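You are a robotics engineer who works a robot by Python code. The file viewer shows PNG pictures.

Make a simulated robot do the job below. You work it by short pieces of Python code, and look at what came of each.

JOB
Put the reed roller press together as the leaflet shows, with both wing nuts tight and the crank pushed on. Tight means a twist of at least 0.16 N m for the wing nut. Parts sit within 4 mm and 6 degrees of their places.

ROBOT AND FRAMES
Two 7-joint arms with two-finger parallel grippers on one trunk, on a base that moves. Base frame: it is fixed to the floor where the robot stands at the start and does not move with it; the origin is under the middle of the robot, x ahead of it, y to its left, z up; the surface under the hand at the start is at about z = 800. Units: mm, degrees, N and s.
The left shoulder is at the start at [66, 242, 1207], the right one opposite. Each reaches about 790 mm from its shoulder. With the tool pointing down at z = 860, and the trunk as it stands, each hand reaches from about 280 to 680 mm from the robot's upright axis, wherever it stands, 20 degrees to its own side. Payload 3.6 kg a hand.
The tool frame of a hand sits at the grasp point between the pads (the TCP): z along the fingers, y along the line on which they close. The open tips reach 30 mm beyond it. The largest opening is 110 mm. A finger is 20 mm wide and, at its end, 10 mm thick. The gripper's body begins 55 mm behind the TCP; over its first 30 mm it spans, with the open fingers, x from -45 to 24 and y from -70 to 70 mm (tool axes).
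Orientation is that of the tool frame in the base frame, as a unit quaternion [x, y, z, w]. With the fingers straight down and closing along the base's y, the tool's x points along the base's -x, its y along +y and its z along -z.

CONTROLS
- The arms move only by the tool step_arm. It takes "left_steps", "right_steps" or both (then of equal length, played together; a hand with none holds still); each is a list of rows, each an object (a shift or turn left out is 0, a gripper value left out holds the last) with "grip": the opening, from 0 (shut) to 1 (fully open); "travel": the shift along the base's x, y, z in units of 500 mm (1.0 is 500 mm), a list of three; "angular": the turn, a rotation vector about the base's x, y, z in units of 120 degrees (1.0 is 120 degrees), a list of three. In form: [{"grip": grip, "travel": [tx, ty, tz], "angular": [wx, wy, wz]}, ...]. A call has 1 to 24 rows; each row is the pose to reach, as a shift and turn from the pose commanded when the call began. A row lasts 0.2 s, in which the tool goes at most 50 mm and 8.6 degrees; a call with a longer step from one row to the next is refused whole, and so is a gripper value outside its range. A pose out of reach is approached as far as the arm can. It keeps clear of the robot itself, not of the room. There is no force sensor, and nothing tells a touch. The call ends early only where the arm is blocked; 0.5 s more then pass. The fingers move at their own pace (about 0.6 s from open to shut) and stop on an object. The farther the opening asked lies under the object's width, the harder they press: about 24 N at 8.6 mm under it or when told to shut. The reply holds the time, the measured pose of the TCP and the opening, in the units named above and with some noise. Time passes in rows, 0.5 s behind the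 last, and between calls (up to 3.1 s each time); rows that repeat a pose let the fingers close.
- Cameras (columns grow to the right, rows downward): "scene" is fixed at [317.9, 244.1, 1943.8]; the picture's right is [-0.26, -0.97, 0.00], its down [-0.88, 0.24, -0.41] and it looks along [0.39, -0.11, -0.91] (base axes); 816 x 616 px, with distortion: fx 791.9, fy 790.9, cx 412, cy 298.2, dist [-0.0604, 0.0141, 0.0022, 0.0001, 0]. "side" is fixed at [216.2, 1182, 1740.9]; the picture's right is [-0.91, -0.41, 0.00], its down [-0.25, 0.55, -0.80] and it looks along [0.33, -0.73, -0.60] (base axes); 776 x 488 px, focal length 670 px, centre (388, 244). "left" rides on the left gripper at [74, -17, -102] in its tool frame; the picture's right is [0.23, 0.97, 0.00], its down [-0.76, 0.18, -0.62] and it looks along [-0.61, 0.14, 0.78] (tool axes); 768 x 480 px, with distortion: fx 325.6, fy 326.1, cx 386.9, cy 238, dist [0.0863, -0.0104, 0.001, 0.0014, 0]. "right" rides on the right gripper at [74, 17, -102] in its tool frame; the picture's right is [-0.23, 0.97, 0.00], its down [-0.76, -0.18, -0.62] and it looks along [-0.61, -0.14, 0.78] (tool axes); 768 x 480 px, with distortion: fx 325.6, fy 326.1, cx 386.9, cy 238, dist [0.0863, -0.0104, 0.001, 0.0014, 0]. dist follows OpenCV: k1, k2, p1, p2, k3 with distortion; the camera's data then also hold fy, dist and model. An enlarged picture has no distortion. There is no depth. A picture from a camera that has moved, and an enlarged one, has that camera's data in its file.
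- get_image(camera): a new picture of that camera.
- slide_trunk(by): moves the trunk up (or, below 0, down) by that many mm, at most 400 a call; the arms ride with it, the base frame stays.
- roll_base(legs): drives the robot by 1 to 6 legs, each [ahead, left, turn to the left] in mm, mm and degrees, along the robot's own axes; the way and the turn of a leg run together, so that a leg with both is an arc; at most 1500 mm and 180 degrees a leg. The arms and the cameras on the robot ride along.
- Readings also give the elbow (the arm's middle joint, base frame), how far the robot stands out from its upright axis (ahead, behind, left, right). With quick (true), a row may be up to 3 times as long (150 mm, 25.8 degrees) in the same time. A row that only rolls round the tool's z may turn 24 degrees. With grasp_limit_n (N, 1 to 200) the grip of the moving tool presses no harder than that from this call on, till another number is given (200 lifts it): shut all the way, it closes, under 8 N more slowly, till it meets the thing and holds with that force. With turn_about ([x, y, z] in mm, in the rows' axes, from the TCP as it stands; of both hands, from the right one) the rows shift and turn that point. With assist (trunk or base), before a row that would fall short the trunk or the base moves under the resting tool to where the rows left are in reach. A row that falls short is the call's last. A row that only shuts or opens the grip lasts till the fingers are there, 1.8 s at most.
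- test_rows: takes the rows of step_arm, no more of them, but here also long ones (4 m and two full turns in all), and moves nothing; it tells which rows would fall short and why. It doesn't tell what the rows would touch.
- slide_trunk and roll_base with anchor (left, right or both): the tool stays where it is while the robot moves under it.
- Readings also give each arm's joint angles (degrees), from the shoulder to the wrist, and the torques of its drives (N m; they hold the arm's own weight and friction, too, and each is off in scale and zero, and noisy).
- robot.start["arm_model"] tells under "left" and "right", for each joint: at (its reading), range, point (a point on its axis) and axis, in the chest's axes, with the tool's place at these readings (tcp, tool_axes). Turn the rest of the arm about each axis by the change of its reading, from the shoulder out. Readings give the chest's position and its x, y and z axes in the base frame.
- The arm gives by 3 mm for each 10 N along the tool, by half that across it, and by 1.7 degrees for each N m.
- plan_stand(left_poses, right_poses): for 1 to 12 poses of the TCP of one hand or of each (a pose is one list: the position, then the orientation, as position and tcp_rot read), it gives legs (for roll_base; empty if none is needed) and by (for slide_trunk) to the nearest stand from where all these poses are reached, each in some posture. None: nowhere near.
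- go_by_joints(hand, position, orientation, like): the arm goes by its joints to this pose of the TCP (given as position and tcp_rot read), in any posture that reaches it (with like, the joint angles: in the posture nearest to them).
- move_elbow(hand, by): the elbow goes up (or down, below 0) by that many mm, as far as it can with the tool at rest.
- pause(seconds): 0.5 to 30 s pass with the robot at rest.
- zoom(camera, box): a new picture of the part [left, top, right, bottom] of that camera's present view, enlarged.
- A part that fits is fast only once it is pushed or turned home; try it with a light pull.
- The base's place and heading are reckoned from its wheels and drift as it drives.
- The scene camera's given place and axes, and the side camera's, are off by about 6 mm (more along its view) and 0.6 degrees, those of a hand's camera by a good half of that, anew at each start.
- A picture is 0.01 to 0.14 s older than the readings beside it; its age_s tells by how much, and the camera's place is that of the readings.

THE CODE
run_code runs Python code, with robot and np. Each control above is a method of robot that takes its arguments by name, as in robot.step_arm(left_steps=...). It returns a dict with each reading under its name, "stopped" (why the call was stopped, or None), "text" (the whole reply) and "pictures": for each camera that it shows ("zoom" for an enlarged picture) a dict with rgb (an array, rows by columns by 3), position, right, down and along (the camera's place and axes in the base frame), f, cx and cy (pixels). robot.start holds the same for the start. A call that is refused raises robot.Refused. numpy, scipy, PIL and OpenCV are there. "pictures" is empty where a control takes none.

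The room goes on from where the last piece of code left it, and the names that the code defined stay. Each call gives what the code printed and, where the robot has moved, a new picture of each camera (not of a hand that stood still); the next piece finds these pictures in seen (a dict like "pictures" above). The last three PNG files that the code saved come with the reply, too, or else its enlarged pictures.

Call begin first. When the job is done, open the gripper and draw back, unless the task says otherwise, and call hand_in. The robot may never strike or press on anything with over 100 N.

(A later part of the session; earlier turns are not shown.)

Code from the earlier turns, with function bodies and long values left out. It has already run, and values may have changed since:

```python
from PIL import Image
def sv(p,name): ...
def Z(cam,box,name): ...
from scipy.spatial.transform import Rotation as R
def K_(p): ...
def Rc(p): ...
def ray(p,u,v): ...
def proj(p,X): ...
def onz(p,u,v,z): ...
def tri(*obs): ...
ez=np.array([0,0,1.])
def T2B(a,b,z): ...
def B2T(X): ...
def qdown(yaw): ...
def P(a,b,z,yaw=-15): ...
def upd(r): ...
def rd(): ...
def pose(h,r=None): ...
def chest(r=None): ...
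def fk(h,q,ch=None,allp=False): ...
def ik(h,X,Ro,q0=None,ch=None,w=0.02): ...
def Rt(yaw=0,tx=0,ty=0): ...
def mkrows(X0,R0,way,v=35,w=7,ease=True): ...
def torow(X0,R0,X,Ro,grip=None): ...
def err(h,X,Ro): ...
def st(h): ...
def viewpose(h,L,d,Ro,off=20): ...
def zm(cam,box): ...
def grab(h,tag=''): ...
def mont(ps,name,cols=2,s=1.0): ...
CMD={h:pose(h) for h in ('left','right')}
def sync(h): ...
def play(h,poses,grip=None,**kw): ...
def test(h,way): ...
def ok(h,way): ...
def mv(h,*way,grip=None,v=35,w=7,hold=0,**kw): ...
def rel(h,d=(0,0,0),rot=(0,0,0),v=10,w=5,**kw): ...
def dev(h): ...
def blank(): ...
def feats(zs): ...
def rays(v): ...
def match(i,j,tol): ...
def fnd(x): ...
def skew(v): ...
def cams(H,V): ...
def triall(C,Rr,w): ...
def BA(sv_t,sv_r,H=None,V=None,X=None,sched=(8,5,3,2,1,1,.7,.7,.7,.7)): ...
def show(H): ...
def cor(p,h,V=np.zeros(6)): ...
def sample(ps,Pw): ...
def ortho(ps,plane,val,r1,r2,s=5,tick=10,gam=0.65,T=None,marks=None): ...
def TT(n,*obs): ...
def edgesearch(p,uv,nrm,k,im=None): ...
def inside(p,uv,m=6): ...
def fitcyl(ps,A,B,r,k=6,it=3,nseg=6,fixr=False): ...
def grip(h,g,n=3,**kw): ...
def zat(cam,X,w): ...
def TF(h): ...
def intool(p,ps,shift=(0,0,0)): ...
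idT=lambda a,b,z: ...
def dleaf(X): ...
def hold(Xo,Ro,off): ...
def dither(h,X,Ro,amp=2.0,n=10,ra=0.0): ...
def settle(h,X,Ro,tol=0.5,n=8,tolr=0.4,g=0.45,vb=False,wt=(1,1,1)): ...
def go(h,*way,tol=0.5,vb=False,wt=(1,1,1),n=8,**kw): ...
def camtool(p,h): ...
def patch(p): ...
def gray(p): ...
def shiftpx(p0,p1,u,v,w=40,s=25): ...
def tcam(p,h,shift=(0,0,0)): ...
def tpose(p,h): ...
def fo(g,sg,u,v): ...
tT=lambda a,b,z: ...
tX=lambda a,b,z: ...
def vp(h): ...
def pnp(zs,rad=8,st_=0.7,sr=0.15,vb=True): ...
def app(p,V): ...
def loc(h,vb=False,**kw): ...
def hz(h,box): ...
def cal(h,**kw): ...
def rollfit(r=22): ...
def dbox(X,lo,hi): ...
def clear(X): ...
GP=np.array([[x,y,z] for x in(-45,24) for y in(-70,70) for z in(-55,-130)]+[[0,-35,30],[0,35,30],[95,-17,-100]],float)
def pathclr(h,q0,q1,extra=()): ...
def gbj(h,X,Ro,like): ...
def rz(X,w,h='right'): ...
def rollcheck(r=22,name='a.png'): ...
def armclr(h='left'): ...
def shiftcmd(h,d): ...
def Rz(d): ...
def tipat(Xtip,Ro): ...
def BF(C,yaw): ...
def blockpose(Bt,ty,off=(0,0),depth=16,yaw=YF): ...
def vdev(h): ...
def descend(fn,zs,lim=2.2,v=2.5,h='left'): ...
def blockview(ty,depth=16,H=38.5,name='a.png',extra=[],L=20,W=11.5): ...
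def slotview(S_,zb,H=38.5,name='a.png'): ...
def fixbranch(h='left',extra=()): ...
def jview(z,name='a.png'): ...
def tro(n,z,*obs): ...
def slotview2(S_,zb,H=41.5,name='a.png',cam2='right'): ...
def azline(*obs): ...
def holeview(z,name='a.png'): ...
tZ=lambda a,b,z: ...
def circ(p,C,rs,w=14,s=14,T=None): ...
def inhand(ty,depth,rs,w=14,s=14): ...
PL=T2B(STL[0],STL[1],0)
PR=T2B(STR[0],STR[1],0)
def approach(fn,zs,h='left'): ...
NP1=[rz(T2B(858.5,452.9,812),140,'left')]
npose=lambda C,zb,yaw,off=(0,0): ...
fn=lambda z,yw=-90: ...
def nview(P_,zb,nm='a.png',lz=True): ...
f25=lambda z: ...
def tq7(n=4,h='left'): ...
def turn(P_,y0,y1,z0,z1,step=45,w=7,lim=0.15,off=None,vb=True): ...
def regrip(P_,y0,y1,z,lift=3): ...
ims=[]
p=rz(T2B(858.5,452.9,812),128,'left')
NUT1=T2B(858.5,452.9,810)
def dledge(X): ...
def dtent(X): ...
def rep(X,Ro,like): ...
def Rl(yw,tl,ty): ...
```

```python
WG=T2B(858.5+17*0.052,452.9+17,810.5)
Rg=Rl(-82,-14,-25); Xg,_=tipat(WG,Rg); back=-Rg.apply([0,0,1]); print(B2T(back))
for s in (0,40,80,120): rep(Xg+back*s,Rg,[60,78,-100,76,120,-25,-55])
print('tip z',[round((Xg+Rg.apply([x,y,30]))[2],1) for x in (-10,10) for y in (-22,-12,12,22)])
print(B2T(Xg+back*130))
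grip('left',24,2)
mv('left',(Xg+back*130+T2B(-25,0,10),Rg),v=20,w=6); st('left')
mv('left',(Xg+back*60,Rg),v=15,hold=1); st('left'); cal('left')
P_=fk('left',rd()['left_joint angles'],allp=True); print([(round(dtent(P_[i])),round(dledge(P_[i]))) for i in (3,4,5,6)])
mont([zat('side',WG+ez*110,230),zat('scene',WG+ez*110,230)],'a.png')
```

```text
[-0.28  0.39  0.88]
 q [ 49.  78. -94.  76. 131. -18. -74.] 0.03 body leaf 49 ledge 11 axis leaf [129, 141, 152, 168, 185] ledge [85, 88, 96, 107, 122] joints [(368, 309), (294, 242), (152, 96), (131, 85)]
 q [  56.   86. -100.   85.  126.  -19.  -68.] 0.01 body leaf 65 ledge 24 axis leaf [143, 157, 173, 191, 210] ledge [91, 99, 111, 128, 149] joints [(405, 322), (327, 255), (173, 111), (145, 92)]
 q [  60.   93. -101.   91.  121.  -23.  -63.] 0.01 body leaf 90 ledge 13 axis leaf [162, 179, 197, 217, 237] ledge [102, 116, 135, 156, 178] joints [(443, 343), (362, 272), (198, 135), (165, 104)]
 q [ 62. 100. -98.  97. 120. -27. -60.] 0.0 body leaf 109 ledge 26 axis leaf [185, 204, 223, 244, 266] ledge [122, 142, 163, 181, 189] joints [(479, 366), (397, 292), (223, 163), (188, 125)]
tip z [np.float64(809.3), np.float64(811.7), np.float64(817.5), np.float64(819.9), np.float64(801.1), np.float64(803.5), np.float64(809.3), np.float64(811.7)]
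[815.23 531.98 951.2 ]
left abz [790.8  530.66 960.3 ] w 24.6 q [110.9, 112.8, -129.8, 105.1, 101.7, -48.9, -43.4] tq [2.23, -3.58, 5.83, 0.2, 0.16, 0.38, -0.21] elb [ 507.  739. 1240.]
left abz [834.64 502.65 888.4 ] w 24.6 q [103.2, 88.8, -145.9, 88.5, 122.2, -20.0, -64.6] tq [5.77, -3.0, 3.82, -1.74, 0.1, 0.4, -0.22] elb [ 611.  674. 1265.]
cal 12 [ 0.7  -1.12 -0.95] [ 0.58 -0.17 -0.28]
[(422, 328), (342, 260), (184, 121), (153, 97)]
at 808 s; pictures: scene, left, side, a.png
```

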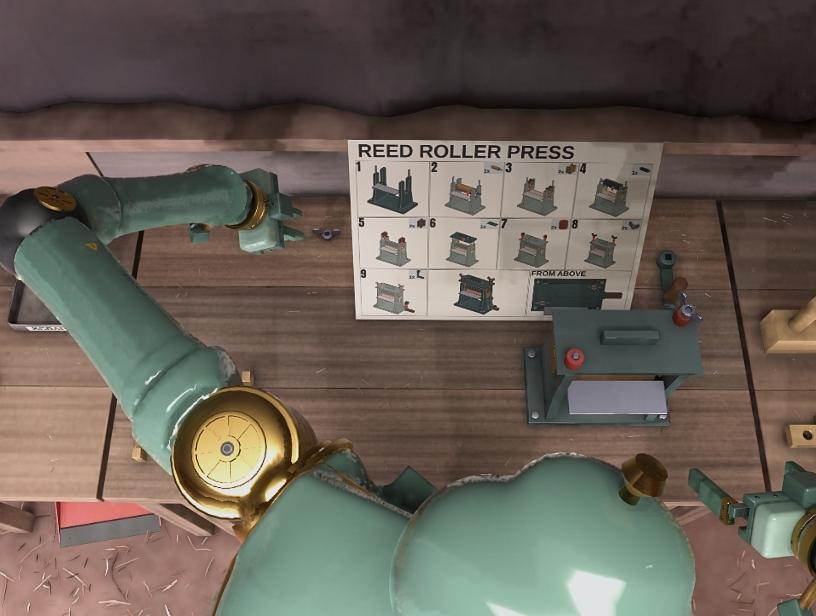

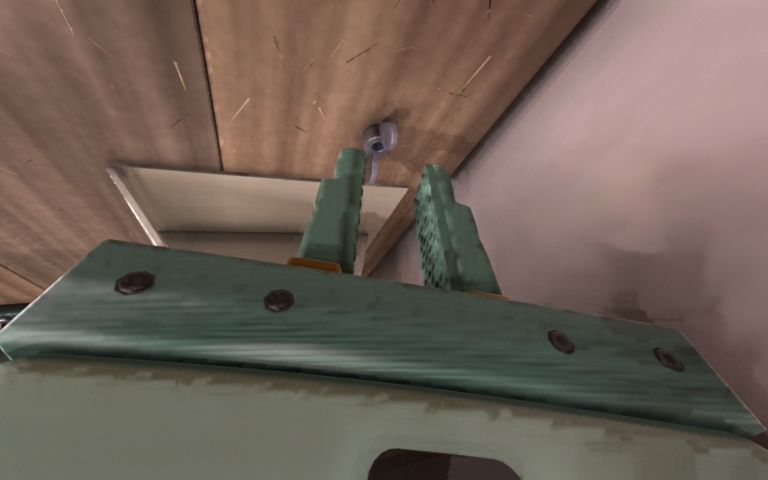

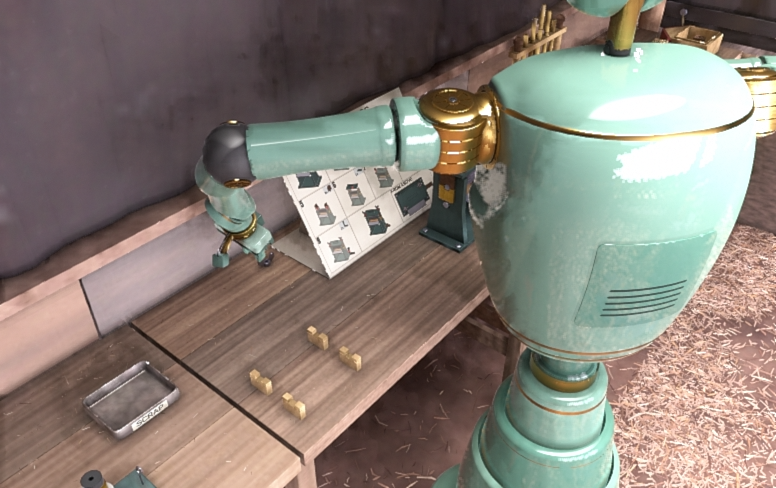

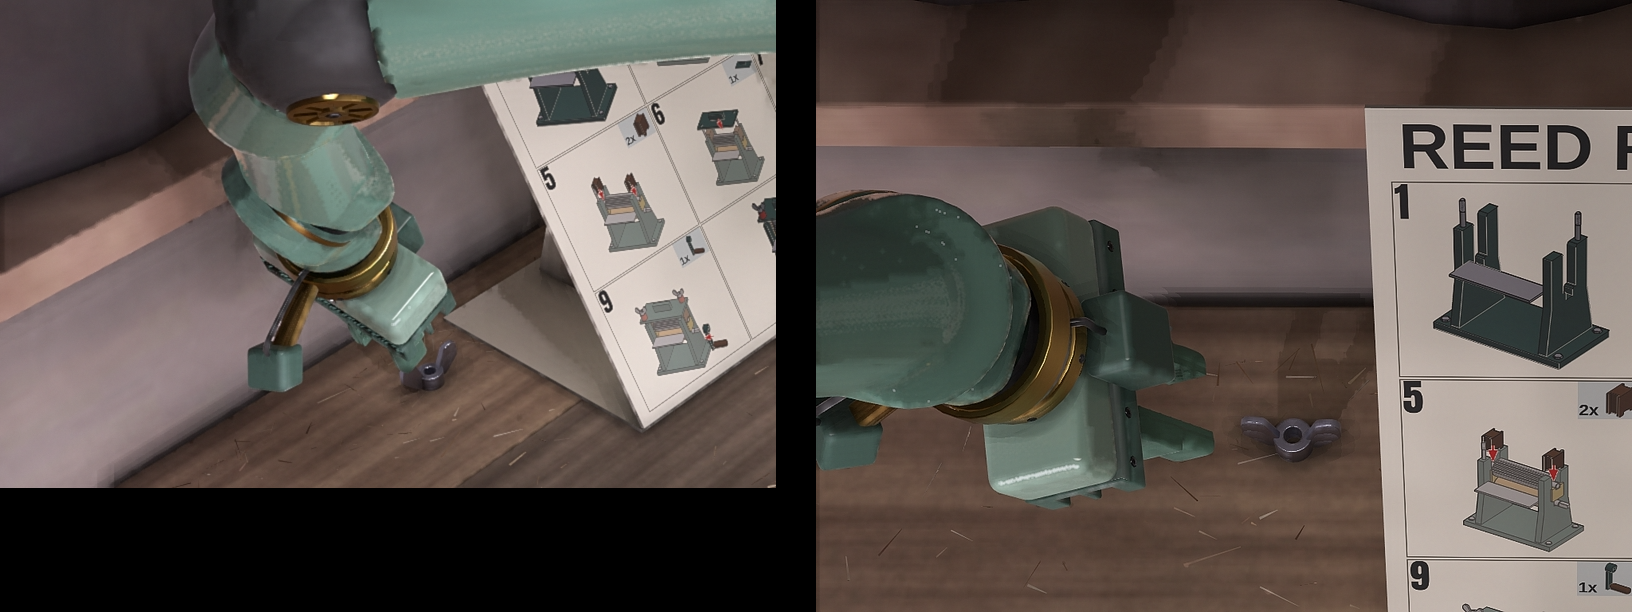

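```python
WG=T2B(857.5,452.9+17.5,813); Xg,_=tipat(WG,Rg)
grip('left',20,2)
mv('left',(Xg+back*22,Rg),v=10,hold=1); print(dev('left'))
mv('left',(Xg,Rg),v=4,hold=1); print(dev('left')); st('left')
p=zm('left',[310,115,480,221]); mont([p,zat('scene',WG,128)],'a.png')
```

```text
(array([-0.28, -0.84,  1.27]), array([-0.1 , -0.12,  0.09]))
(array([-0.22, -0.91,  1.62]), array([-0.28, -0.18,  0.06]))
left abz [849.   481.13 841.  ] w 20.6 q [67.5, 78.3, -117.2, 77.8, 144.7, -14.6, -85.3] tq [7.88, 6.15, 3.53, -2.48, 0.25, 0.15, -0.24] elb [ 639.  638. 1237.]
at 813 s; pictures: scene, left, side, a.png
```

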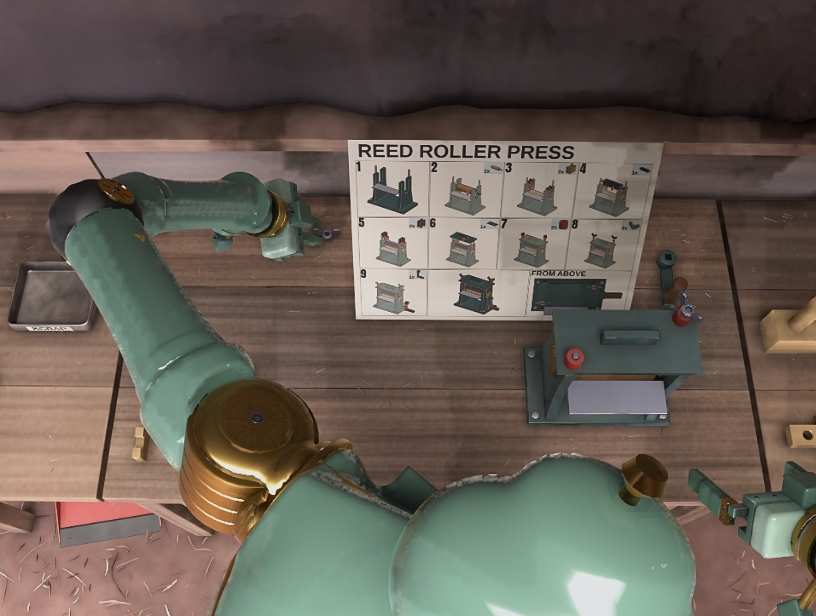

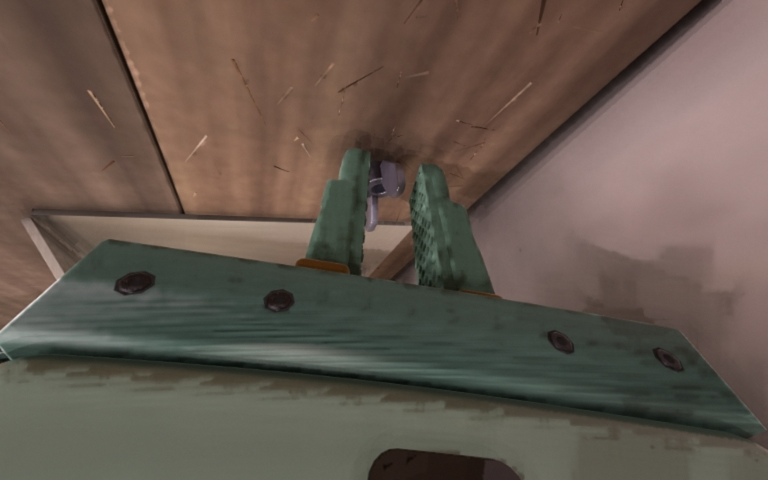

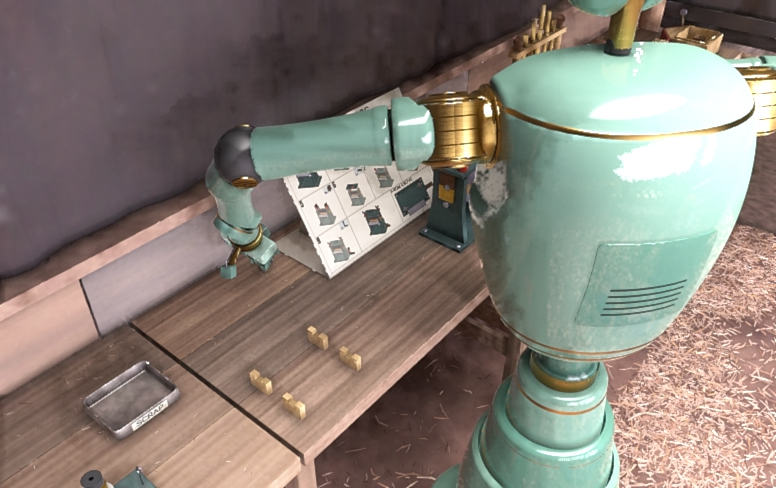

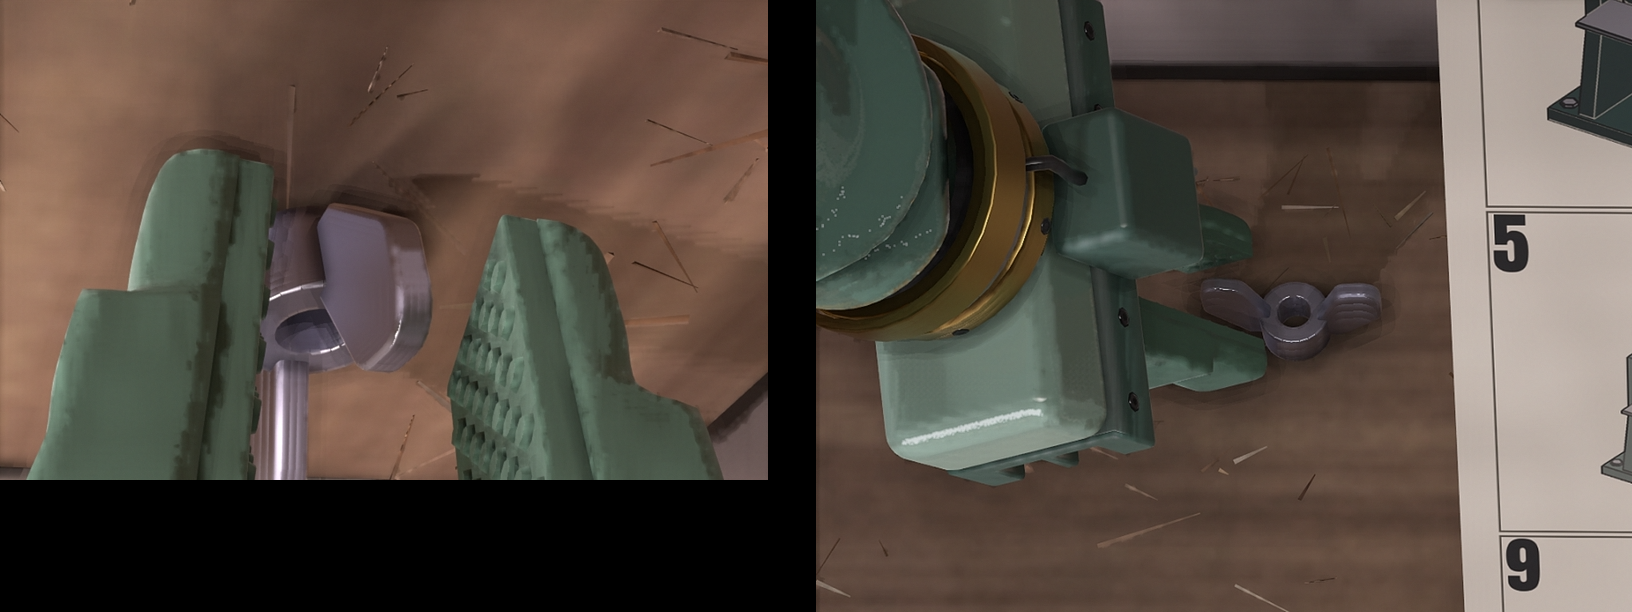

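```python
mv('left',(Xg-back*1.0,Rg),v=2)
grip('left',14,2); grip('left',9,2); grip('left',5,2); grip('left',0,4); st('left')
p1=zm('left',[310,115,480,221])
mv('left',(Xg+ez*8,Rg),v=4); mv('left',(Xg+ez*8+back*45+T2B(-15,0,0),Rg),v=12,hold=1); st('left')
p2=zm('left',[310,115,480,221]); mont([p1,p2,zat('scene',CMD['left'][0]-back*30,128),zat('side',CMD['left'][0]-back*30,128)],'a.png')
```

```text
left abz [850.86 480.39 839.9 ] w 2.9 q [66.9, 78.0, -116.6, 77.2, 145.2, -14.9, -85.6] tq [8.34, 6.89, 3.42, -2.05, 0.2, 0.21, -0.24] elb [ 637.  637. 1236.]
left abz [822.67 499.03 888.7 ] w 2.9 q [81.1, 90.2, -124.0, 91.3, 117.1, -18.9, -60.3] tq [6.12, 3.9, 4.49, -1.28, 0.11, 0.26, -0.17] elb [ 605.  680. 1269.]
at 820 s; pictures: scene, left, side, a.png
```

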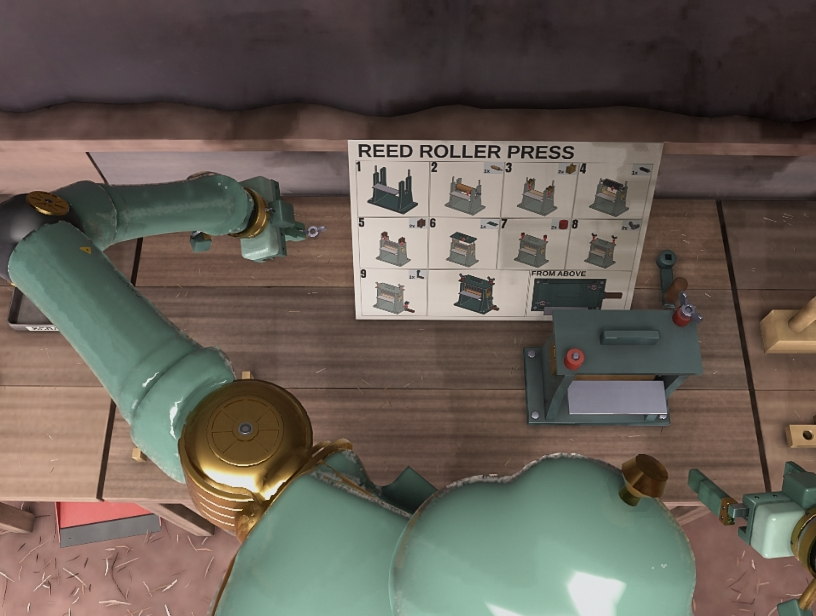

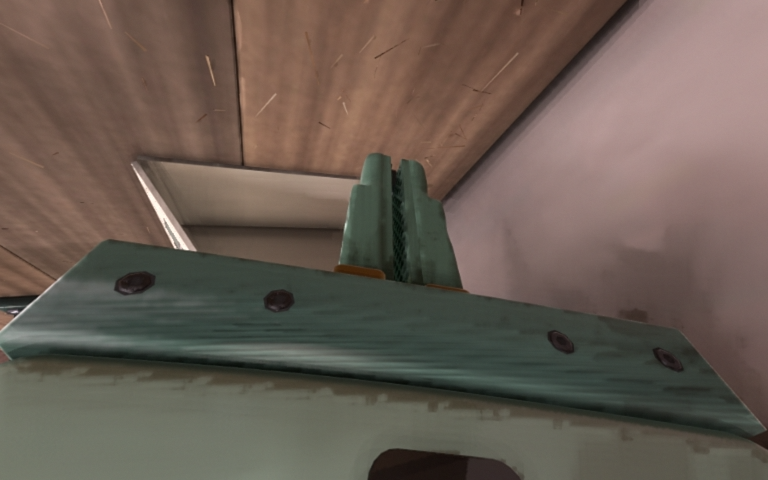

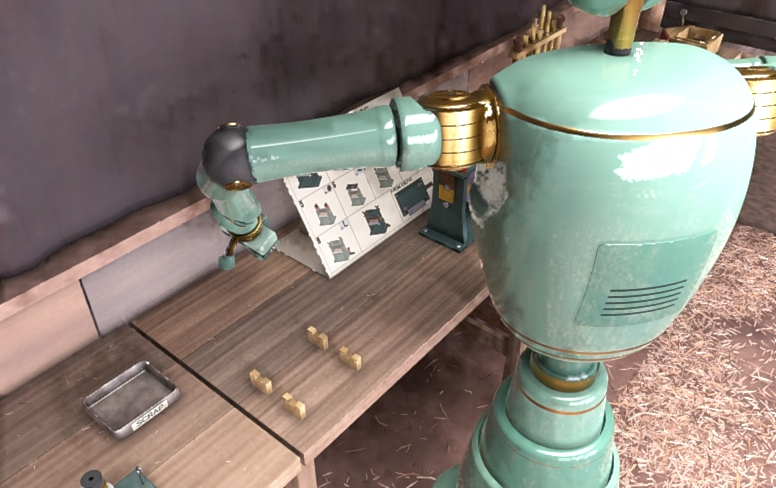

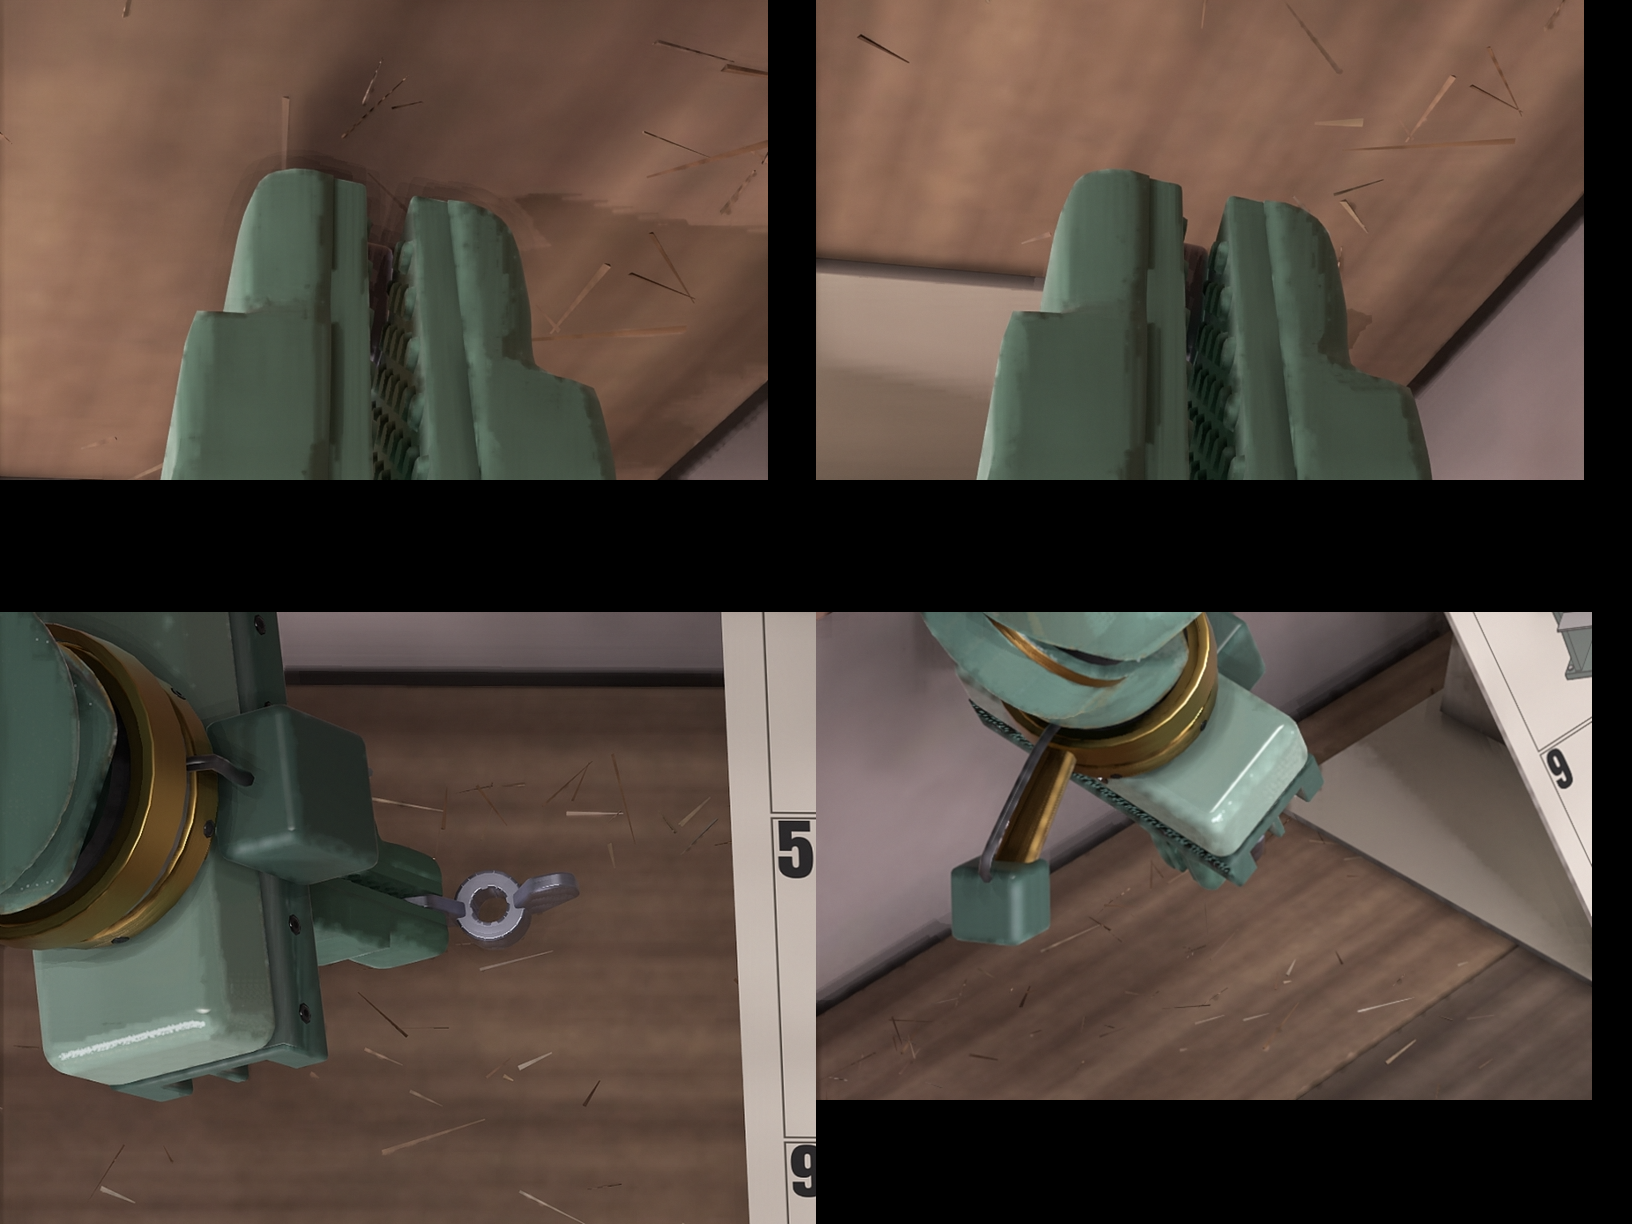

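```python
Rs=Rt(-90,0,-25); ft=lambda z: tipat(T2B(725,560,z),Rs)
mv('left',(CMD['left'][0]+T2B(-60,25,10),Rg),v=20); mv('left',ft(860),v=20,w=5); mv('left',ft(822),v=10,hold=1); st('left'); cal('left')
C=T2B(725,542,815); ps=zat('side',C,128); pc=zat('scene',C,136)
i1=ortho(ps,'a',725,(505,585),(790,850),9,5,gam=.8); i2=ortho(pc,'a',725,(505,585),(790,850),9,5,gam=.8)
Image.fromarray(np.hstack([i1,i2])).save('a.png'); mont([ps,pc],'b.png')
```

```text
left abz [725.76 572.86 851.2 ] w 2.9 q [91.7, 96.0, -145.5, 87.7, 153.4, -33.7, -96.8] tq [3.36, -0.1, 3.12, -1.67, 0.26, 0.01, -0.23] elb [ 575.  703. 1266.]
cal 13 [0.36 1.02 1.01] [-0.5   0.01  0.11]
at 825 s; pictures: scene, left, side, a.png, b.png
```

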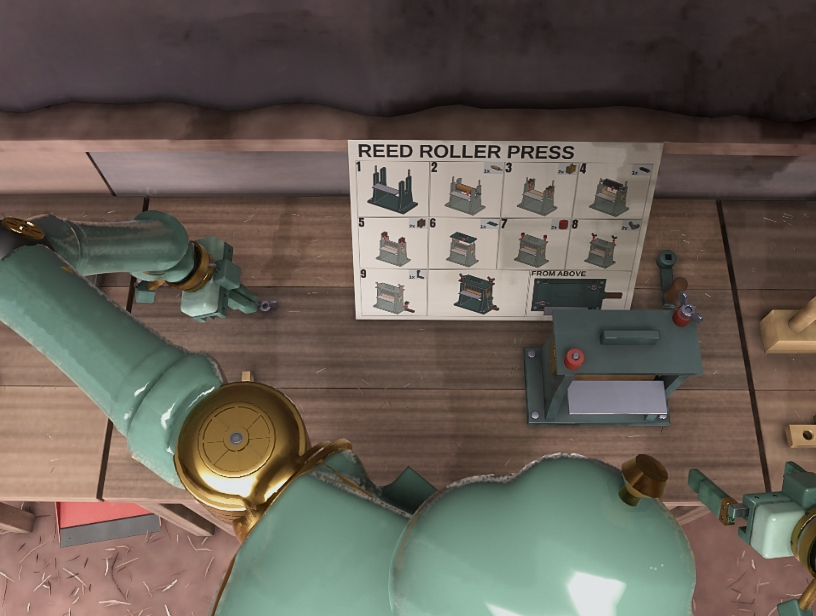

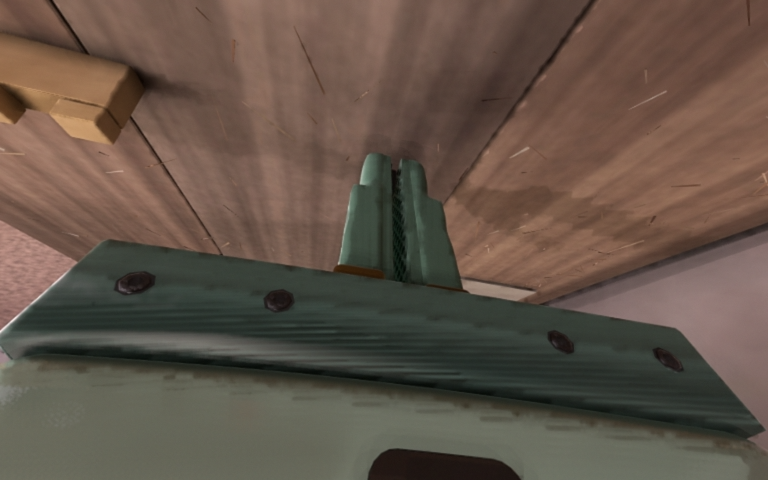

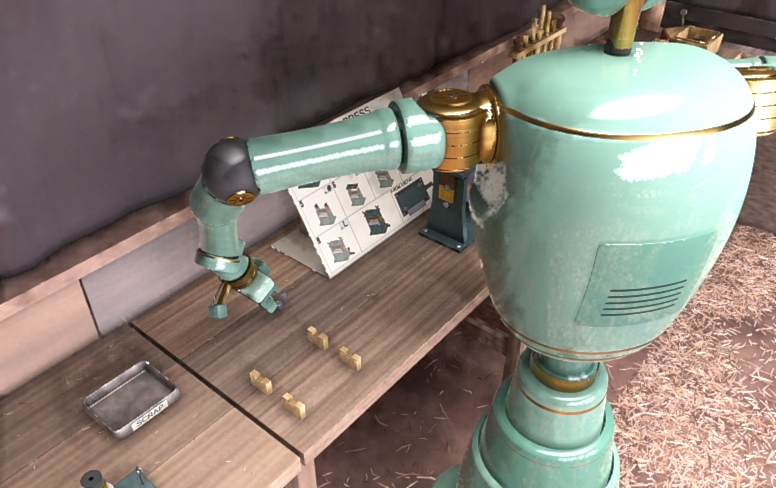

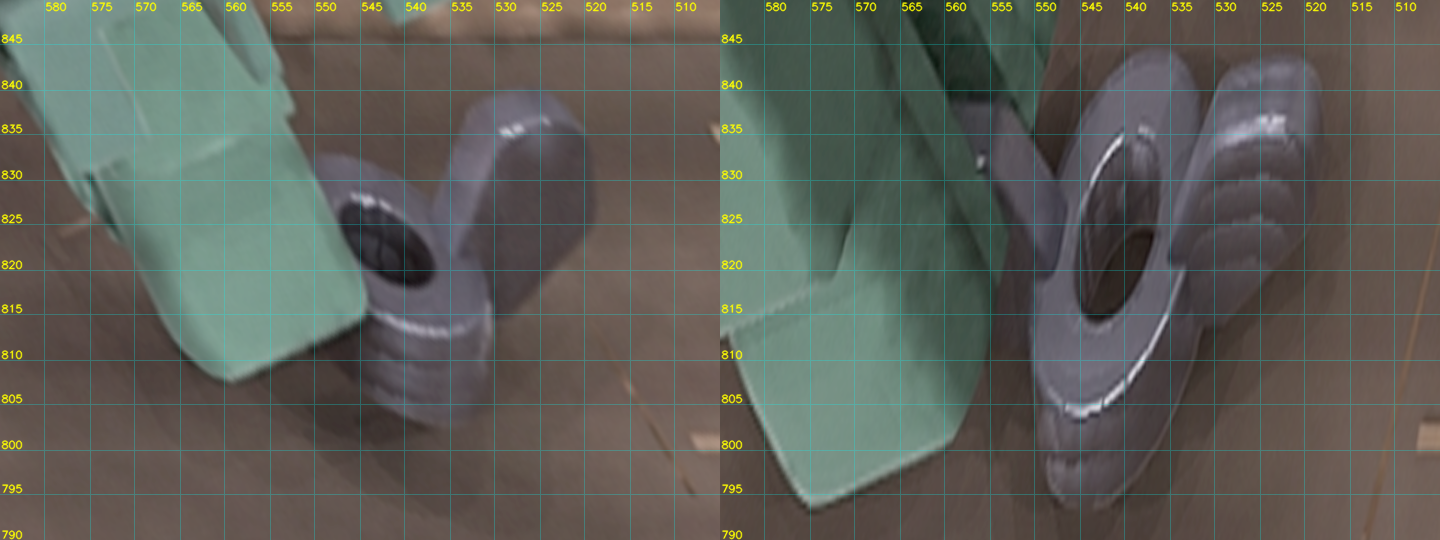

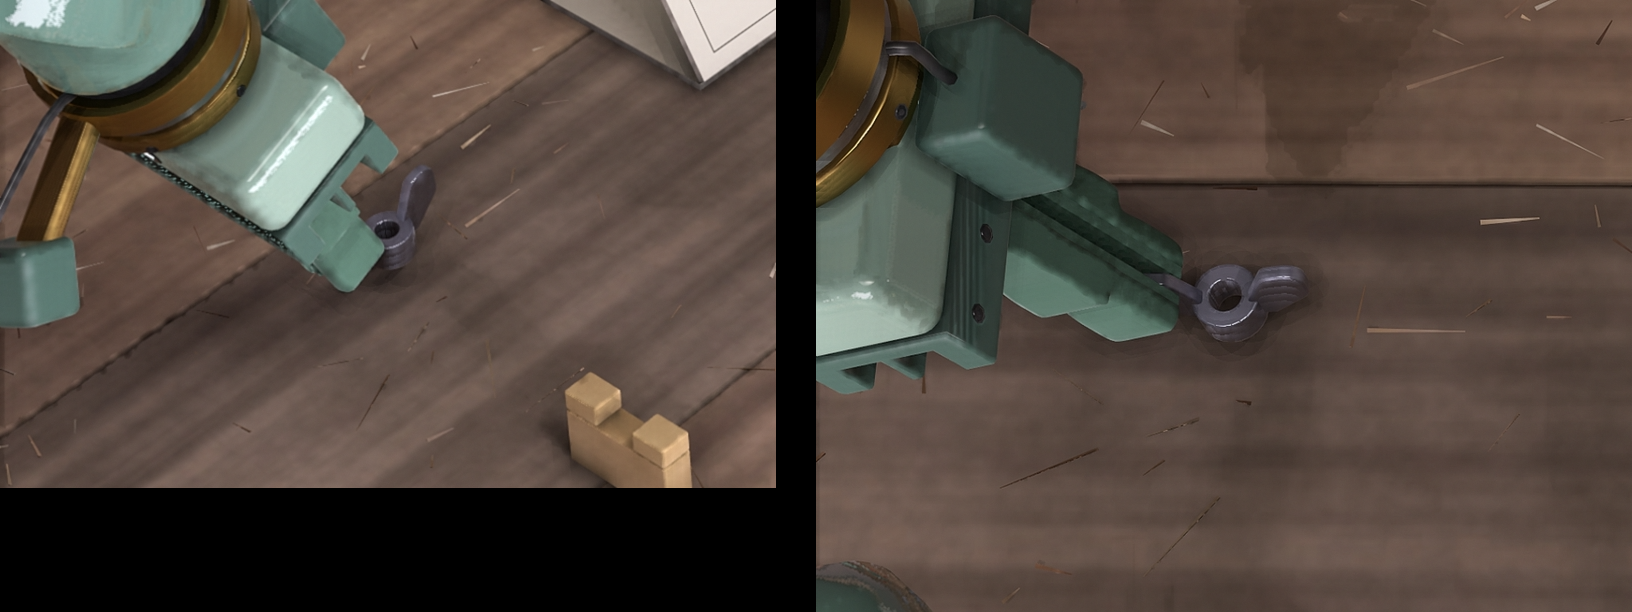

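```python
descend(ft,[815,812,810.5,809],lim=1.6,v=2)
mv('left',(CMD['left'][0]+ez*0.5,Rs),v=2); grip('left',9,2); grip('left',30,3)
bk=-Rs.apply([0,0,1]); mv('left',(CMD['left'][0]+bk*50,Rs),v=10)
NUT1=T2B(725,541.5,810)
mv('left',npose(NUT1,850,-90),v=15,w=5,hold=1); grip('left',40,2); cal('left'); st('left')
p=rz(NUT1,140,'left'); Image.fromarray(circ(p,(725,541.5,810),(4.3,8.8),w=24,s=12)).save('a.png'); sv(p,'b.png')
```

```text
815 [-0.55 -1.85 -0.03] [-0.07 -2.11  1.91] [3.54, 0.42, 2.71, -2.06, 0.25, 0.0, -0.18]
812 [ 1.24 -1.24 -0.97] [ 0.69 -1.49 -0.59] [2.95, 0.42, 2.42, -2.15, 0.22, 0.06, -0.17]
810.5 [ 0.11 -1.12  0.85] [ 0.67 -1.4   0.81] [2.73, 0.08, 2.2, -2.17, 0.19, 0.18, -0.17]
809 [-1.27 -0.47  2.28] [ 0.76 -1.37  2.21] [2.12, 0.13, 1.56, -1.85, 0.09, 0.26, -0.22]
HELD UP
cal 28 [-0.66  0.29  0.2 ] [-0.04 -0.13  0.03]
left abz [724.11 541.57 882.9 ] w 39.8 q [69.1, 93.3, -111.7, 105.2, 90.1, -52.5, -19.3] tq [4.45, 5.95, 3.72, -0.35, 0.15, 0.04, -0.21] elb [ 592.  690. 1281.]
at 836 s; pictures: scene, left, side, a.png, b.png
```

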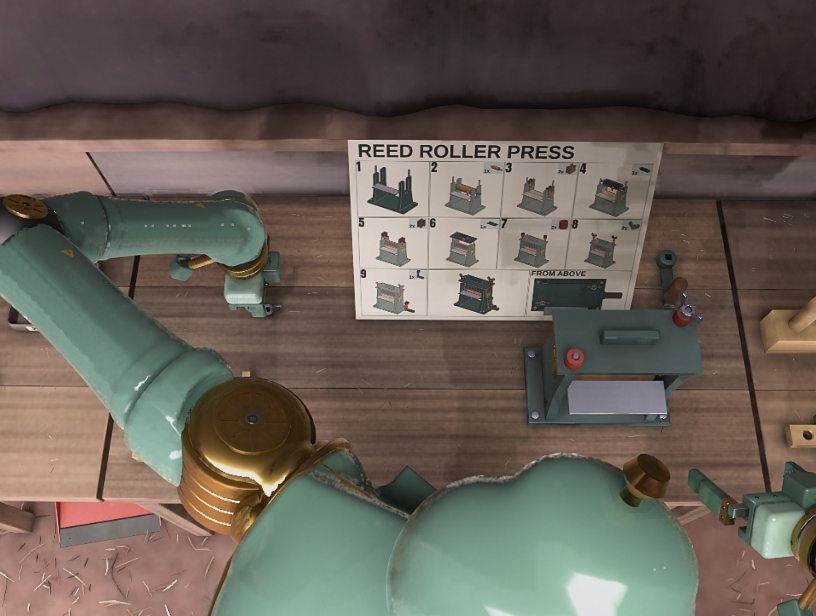

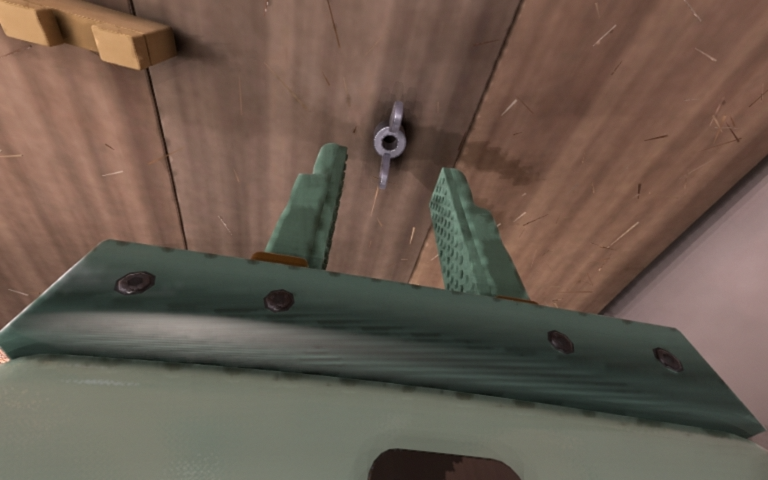

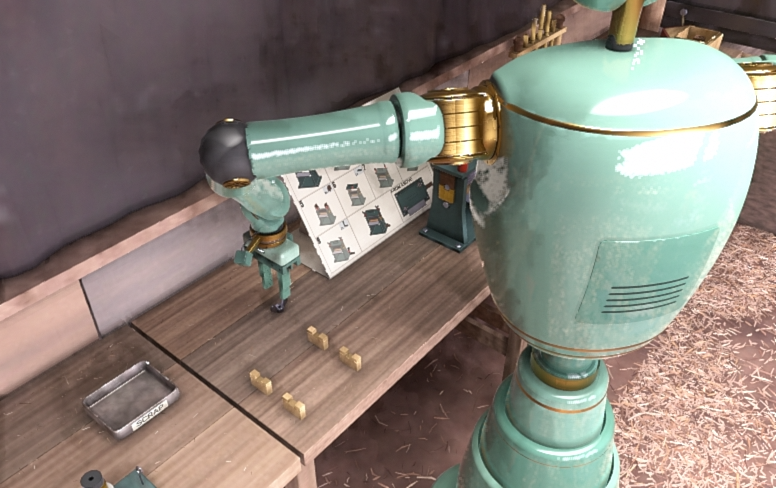

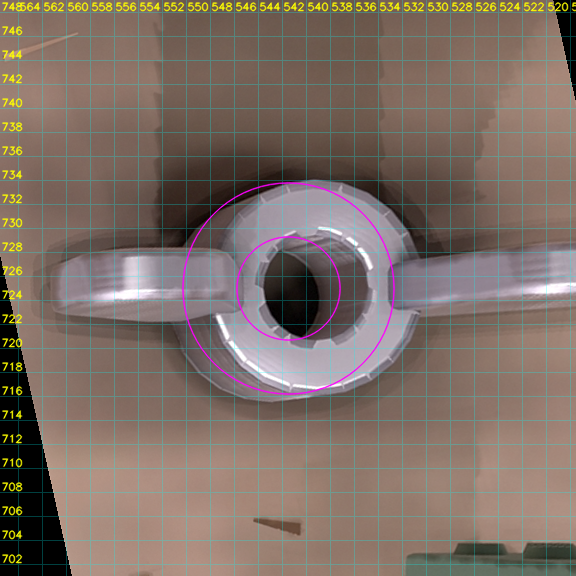

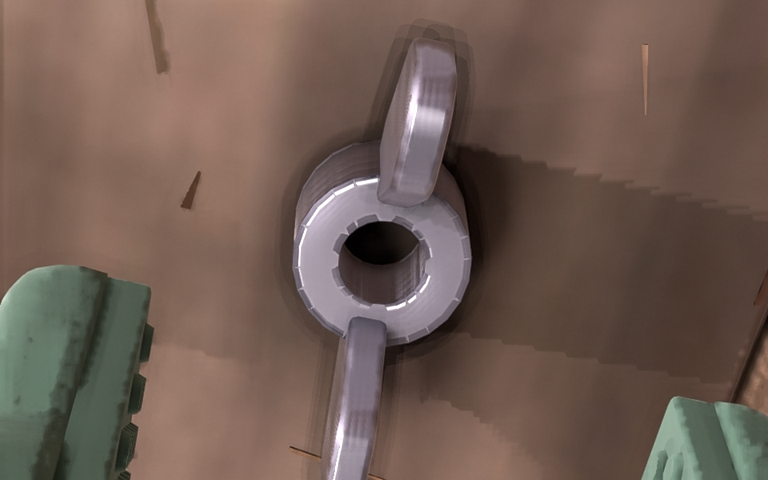

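```python
NUT1=T2B(725.1,539.3,810)
mv('left',npose(NUT1,815,-89),v=12,hold=1); cal('left')
mv('left',npose(NUT1,800,-89),v=4,hold=2); X,Ro=loc('left',vb=True); print(B2T(X-CMD['left'][0]),dev('left'))
p,im=inhand(0,6.8,(4.3,8.8)); Image.fromarray(im).save('a.png'); st('left'); st('right'); print({k:v for k,v in rd().items() if 'chest' in k})
```

```text
cal 12 [ 0.5   0.23 -1.17] [-0.06 -0.01  0.01]
loc left 0 [0. 0. 0.] [0. 0. 0.]
[ 0.22  0.78 -0.44] (array([ 0.59, -1.35,  1.  ]), array([-0.02,  0.16, -0.06]))
left abz [725.69 537.95 834.  ] w 39.8 q [64.0, 85.4, -114.6, 97.4, 87.1, -42.7, -18.8] tq [6.44, 6.73, 2.96, -0.88, 0.15, -0.08, -0.19] elb [ 615.  665. 1260.]
right abz [ 403.63  -58.63 1076.4 ] w 110.1 q [74.4, 63.8, -84.8, 136.2, -133.7, 58.7, -160.1] tq [12.0, 2.46, 5.27, 2.9, -0.44, -0.68, -0.05] elb [  31. -226. 1243.]
{'chest position': [285.0, 211.6, 1295.8], 'chest axes': [[0.5793, -0.8123, -0.0677], [0.8142, 0.5806, -0.0001], [0.0394, -0.0551, 0.9977]]}
at 839 s; pictures: scene, left, side, a.png
```

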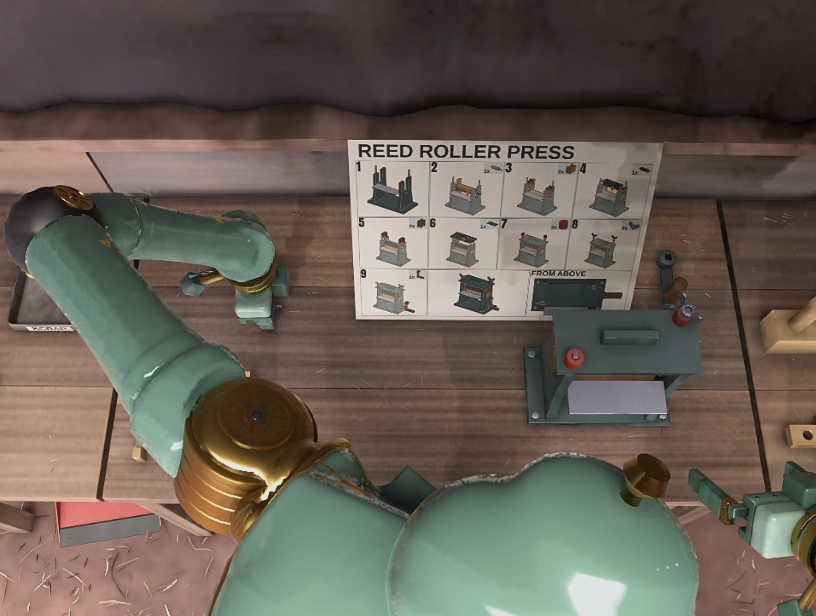

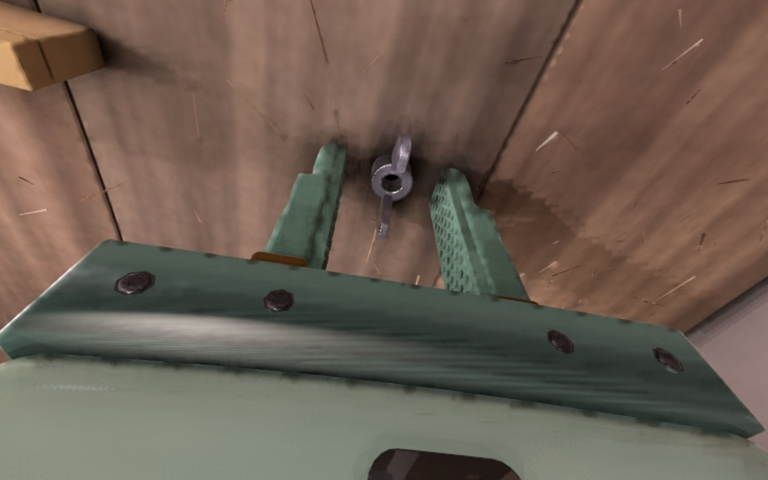

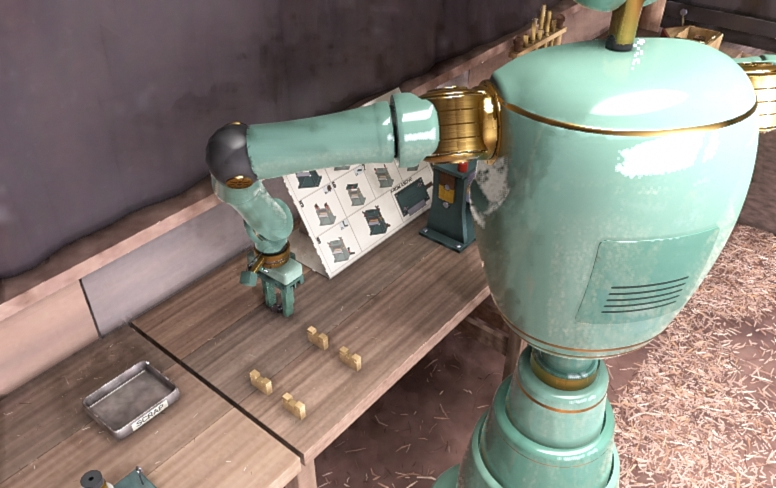

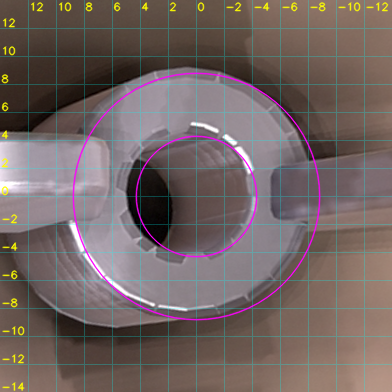

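```python
grip('left',21,2); grip('left',5,5); st('left')
mv('left',npose(NUT1,812,-89),v=5); mv('left',npose(NUT1,860,-89),v=20,hold=1)
p,im2=inhand(0,6.8,(4.3,8.8)); Image.fromarray(im2).save('a.png')
mv('left',(T2B(740,580,1030),Rt(-60,0,0)),v=40,hold=1); st('left'); fixbranch()
mv('left',(T2B(715,400,1090),Rt(-70,0,0)),(T2B(630,220,1120),Rt(-85,0,0)),v=45); st('left')
ON=(0.2,0)
fn=lambda z,yw=-90: npose(PL,z,yw,ON)
mv('left',fn(1075),v=30); mv('left',fn(1036),v=12,hold=1); st('left')
for W in [(T2B(395,40,1075),Rt(-2,-12,-38)),(T2B(390,60,1075),Rt(-2,-12,-38)),(T2B(395,10,1075),Rt(3,-12,-38))]:
    print(test('right',[W])[:200])
```

```text
left abz [725.59 538.34 833.  ] w 17.0 q [64.0, 85.4, -114.6, 97.4, 87.3, -42.8, -18.9] tq [5.75, 6.7, 3.0, -0.79, 0.16, -0.03, -0.26] elb [ 615.  665. 1260.]
left abz [ 741.24  578.46 1031.8 ] w 17.0 q [73.6, 110.9, -90.3, 112.8, 112.9, -82.4, 5.3] tq [2.3, 5.04, 5.45, -0.91, 0.03, 0.09, -0.21] elb [ 522.  736. 1324.]
[73.6, 110.9, -90.3, 112.8, 112.9, -82.4, 5.3] [  96.  112. -106.  113.  112.  -93.    9.] 0.0 (121, array([2., 0.]))
None (array([ 1.37,  0.67, -0.5 ]), array([0.09, 0.21, 0.02]))
left abz [ 628.    220.24 1120.1 ] w 17.0 q [94.5, 53.8, -88.3, 124.0, 128.0, -111.5, 61.3] tq [12.36, 0.11, 5.8, -0.96, 0.04, 0.06, -0.29] elb [ 698.  502. 1300.]
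left abz [ 572.94  115.84 1069.7 ] w 17.0 q [89.0, 31.2, -91.5, 111.8, 118.2, -106.2, 64.0] tq [15.73, 0.49, 5.9, -0.3, 0.14, 0.0, -0.2] elb [ 692.  383. 1273.]
right hand would fall short: row 2 (row 2: joint 4 at its end (1 is at the shoulder); short by 36.0 mm and 0.0 degrees; the last pose is in reach with the trunk moved by 50.0 mm; with assist the robot
right hand would fall short: row 2 (row 2: joint 4 at its end (1 is at the shoulder); short by 59.0 mm and 0.0 degrees; the last pose is in reach with the trunk moved by 50.0 mm; with assist the robot
every row is in reach
at 853 s; pictures: scene, left, side, a.png
```

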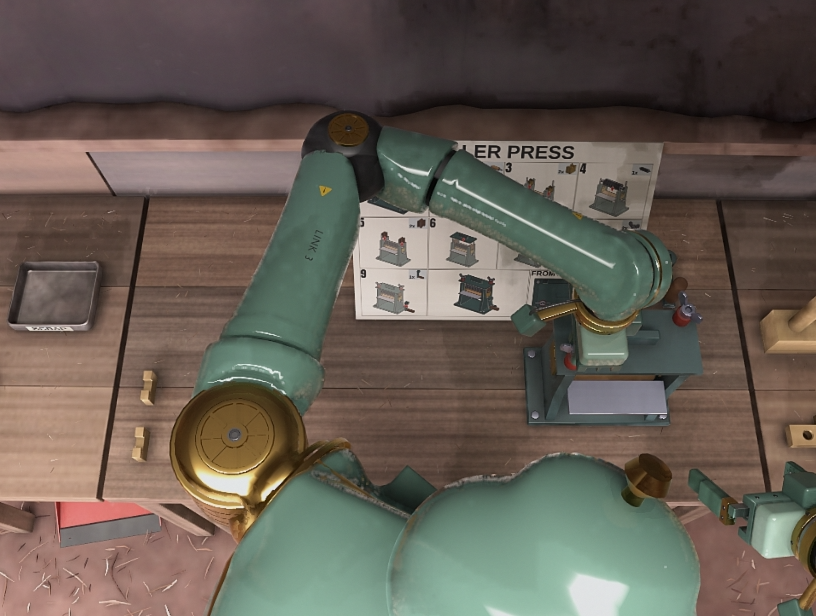

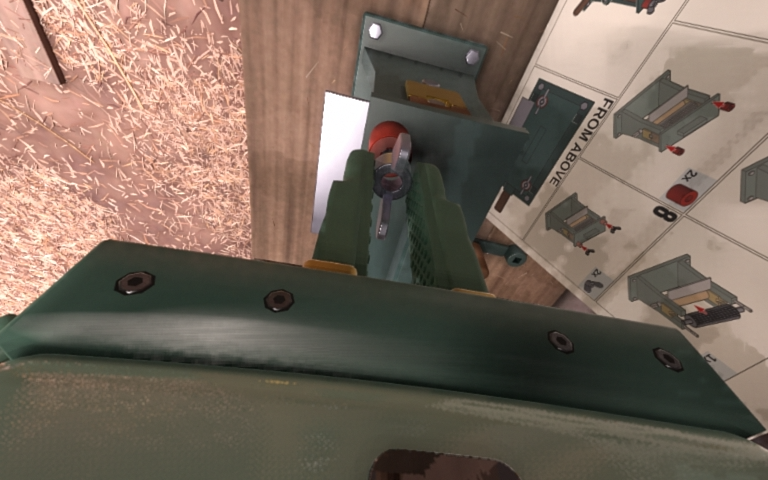

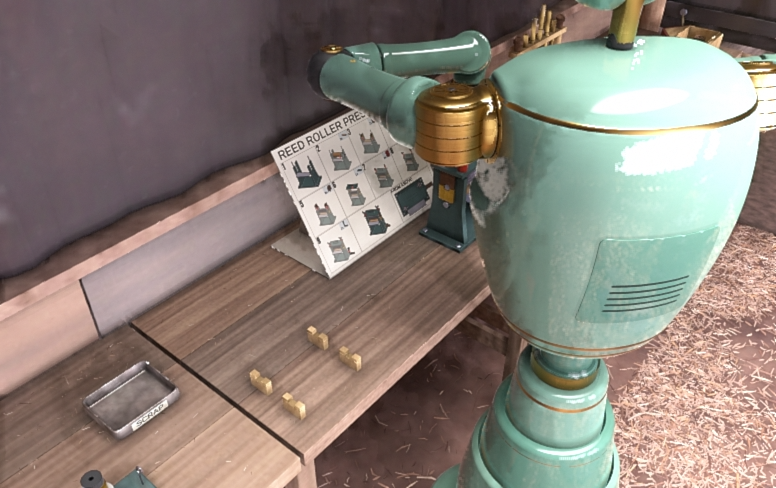

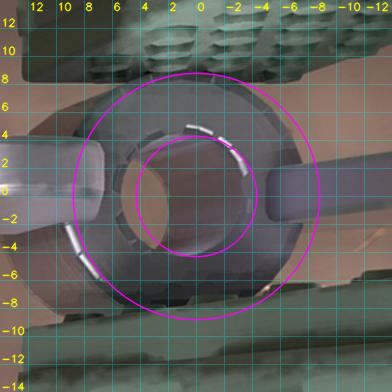

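```python
mv('right',(T2B(398,-10,1075),Rt(1,-12,-38)),v=20,hold=1); st('right')
cal('left'); ON=(0.8,0); mv('left',fn(1033),v=3,hold=1); X,Ro=loc('left'); print(B2T(X-CMD['left'][0]),B2T(np.degrees((Ro*CMD['left'][1].inv()).as_rotvec())))
loc('right',vb=True); nview(PL,1033);
```

```text
right abz [ 397.63  -12.3  1075.9 ] w 110.1 q [72.8, 59.6, -85.8, 141.4, -141.5, 62.6, -154.1] tq [11.56, 2.04, 4.84, 3.11, -0.52, -0.63, -0.03] elb [  52. -225. 1234.]
cal 262 [ 0.18  0.9  -0.37] [-0.24 -0.05  0.19]
[-0.65 -0.66  0.33] [ 0.33 -0.02 -0.29]
loc right 218 [ 0.47 -0.37  0.12] [-0.05 -0.    0.05]
at 856 s; pictures: scene, right, side, a.png
```

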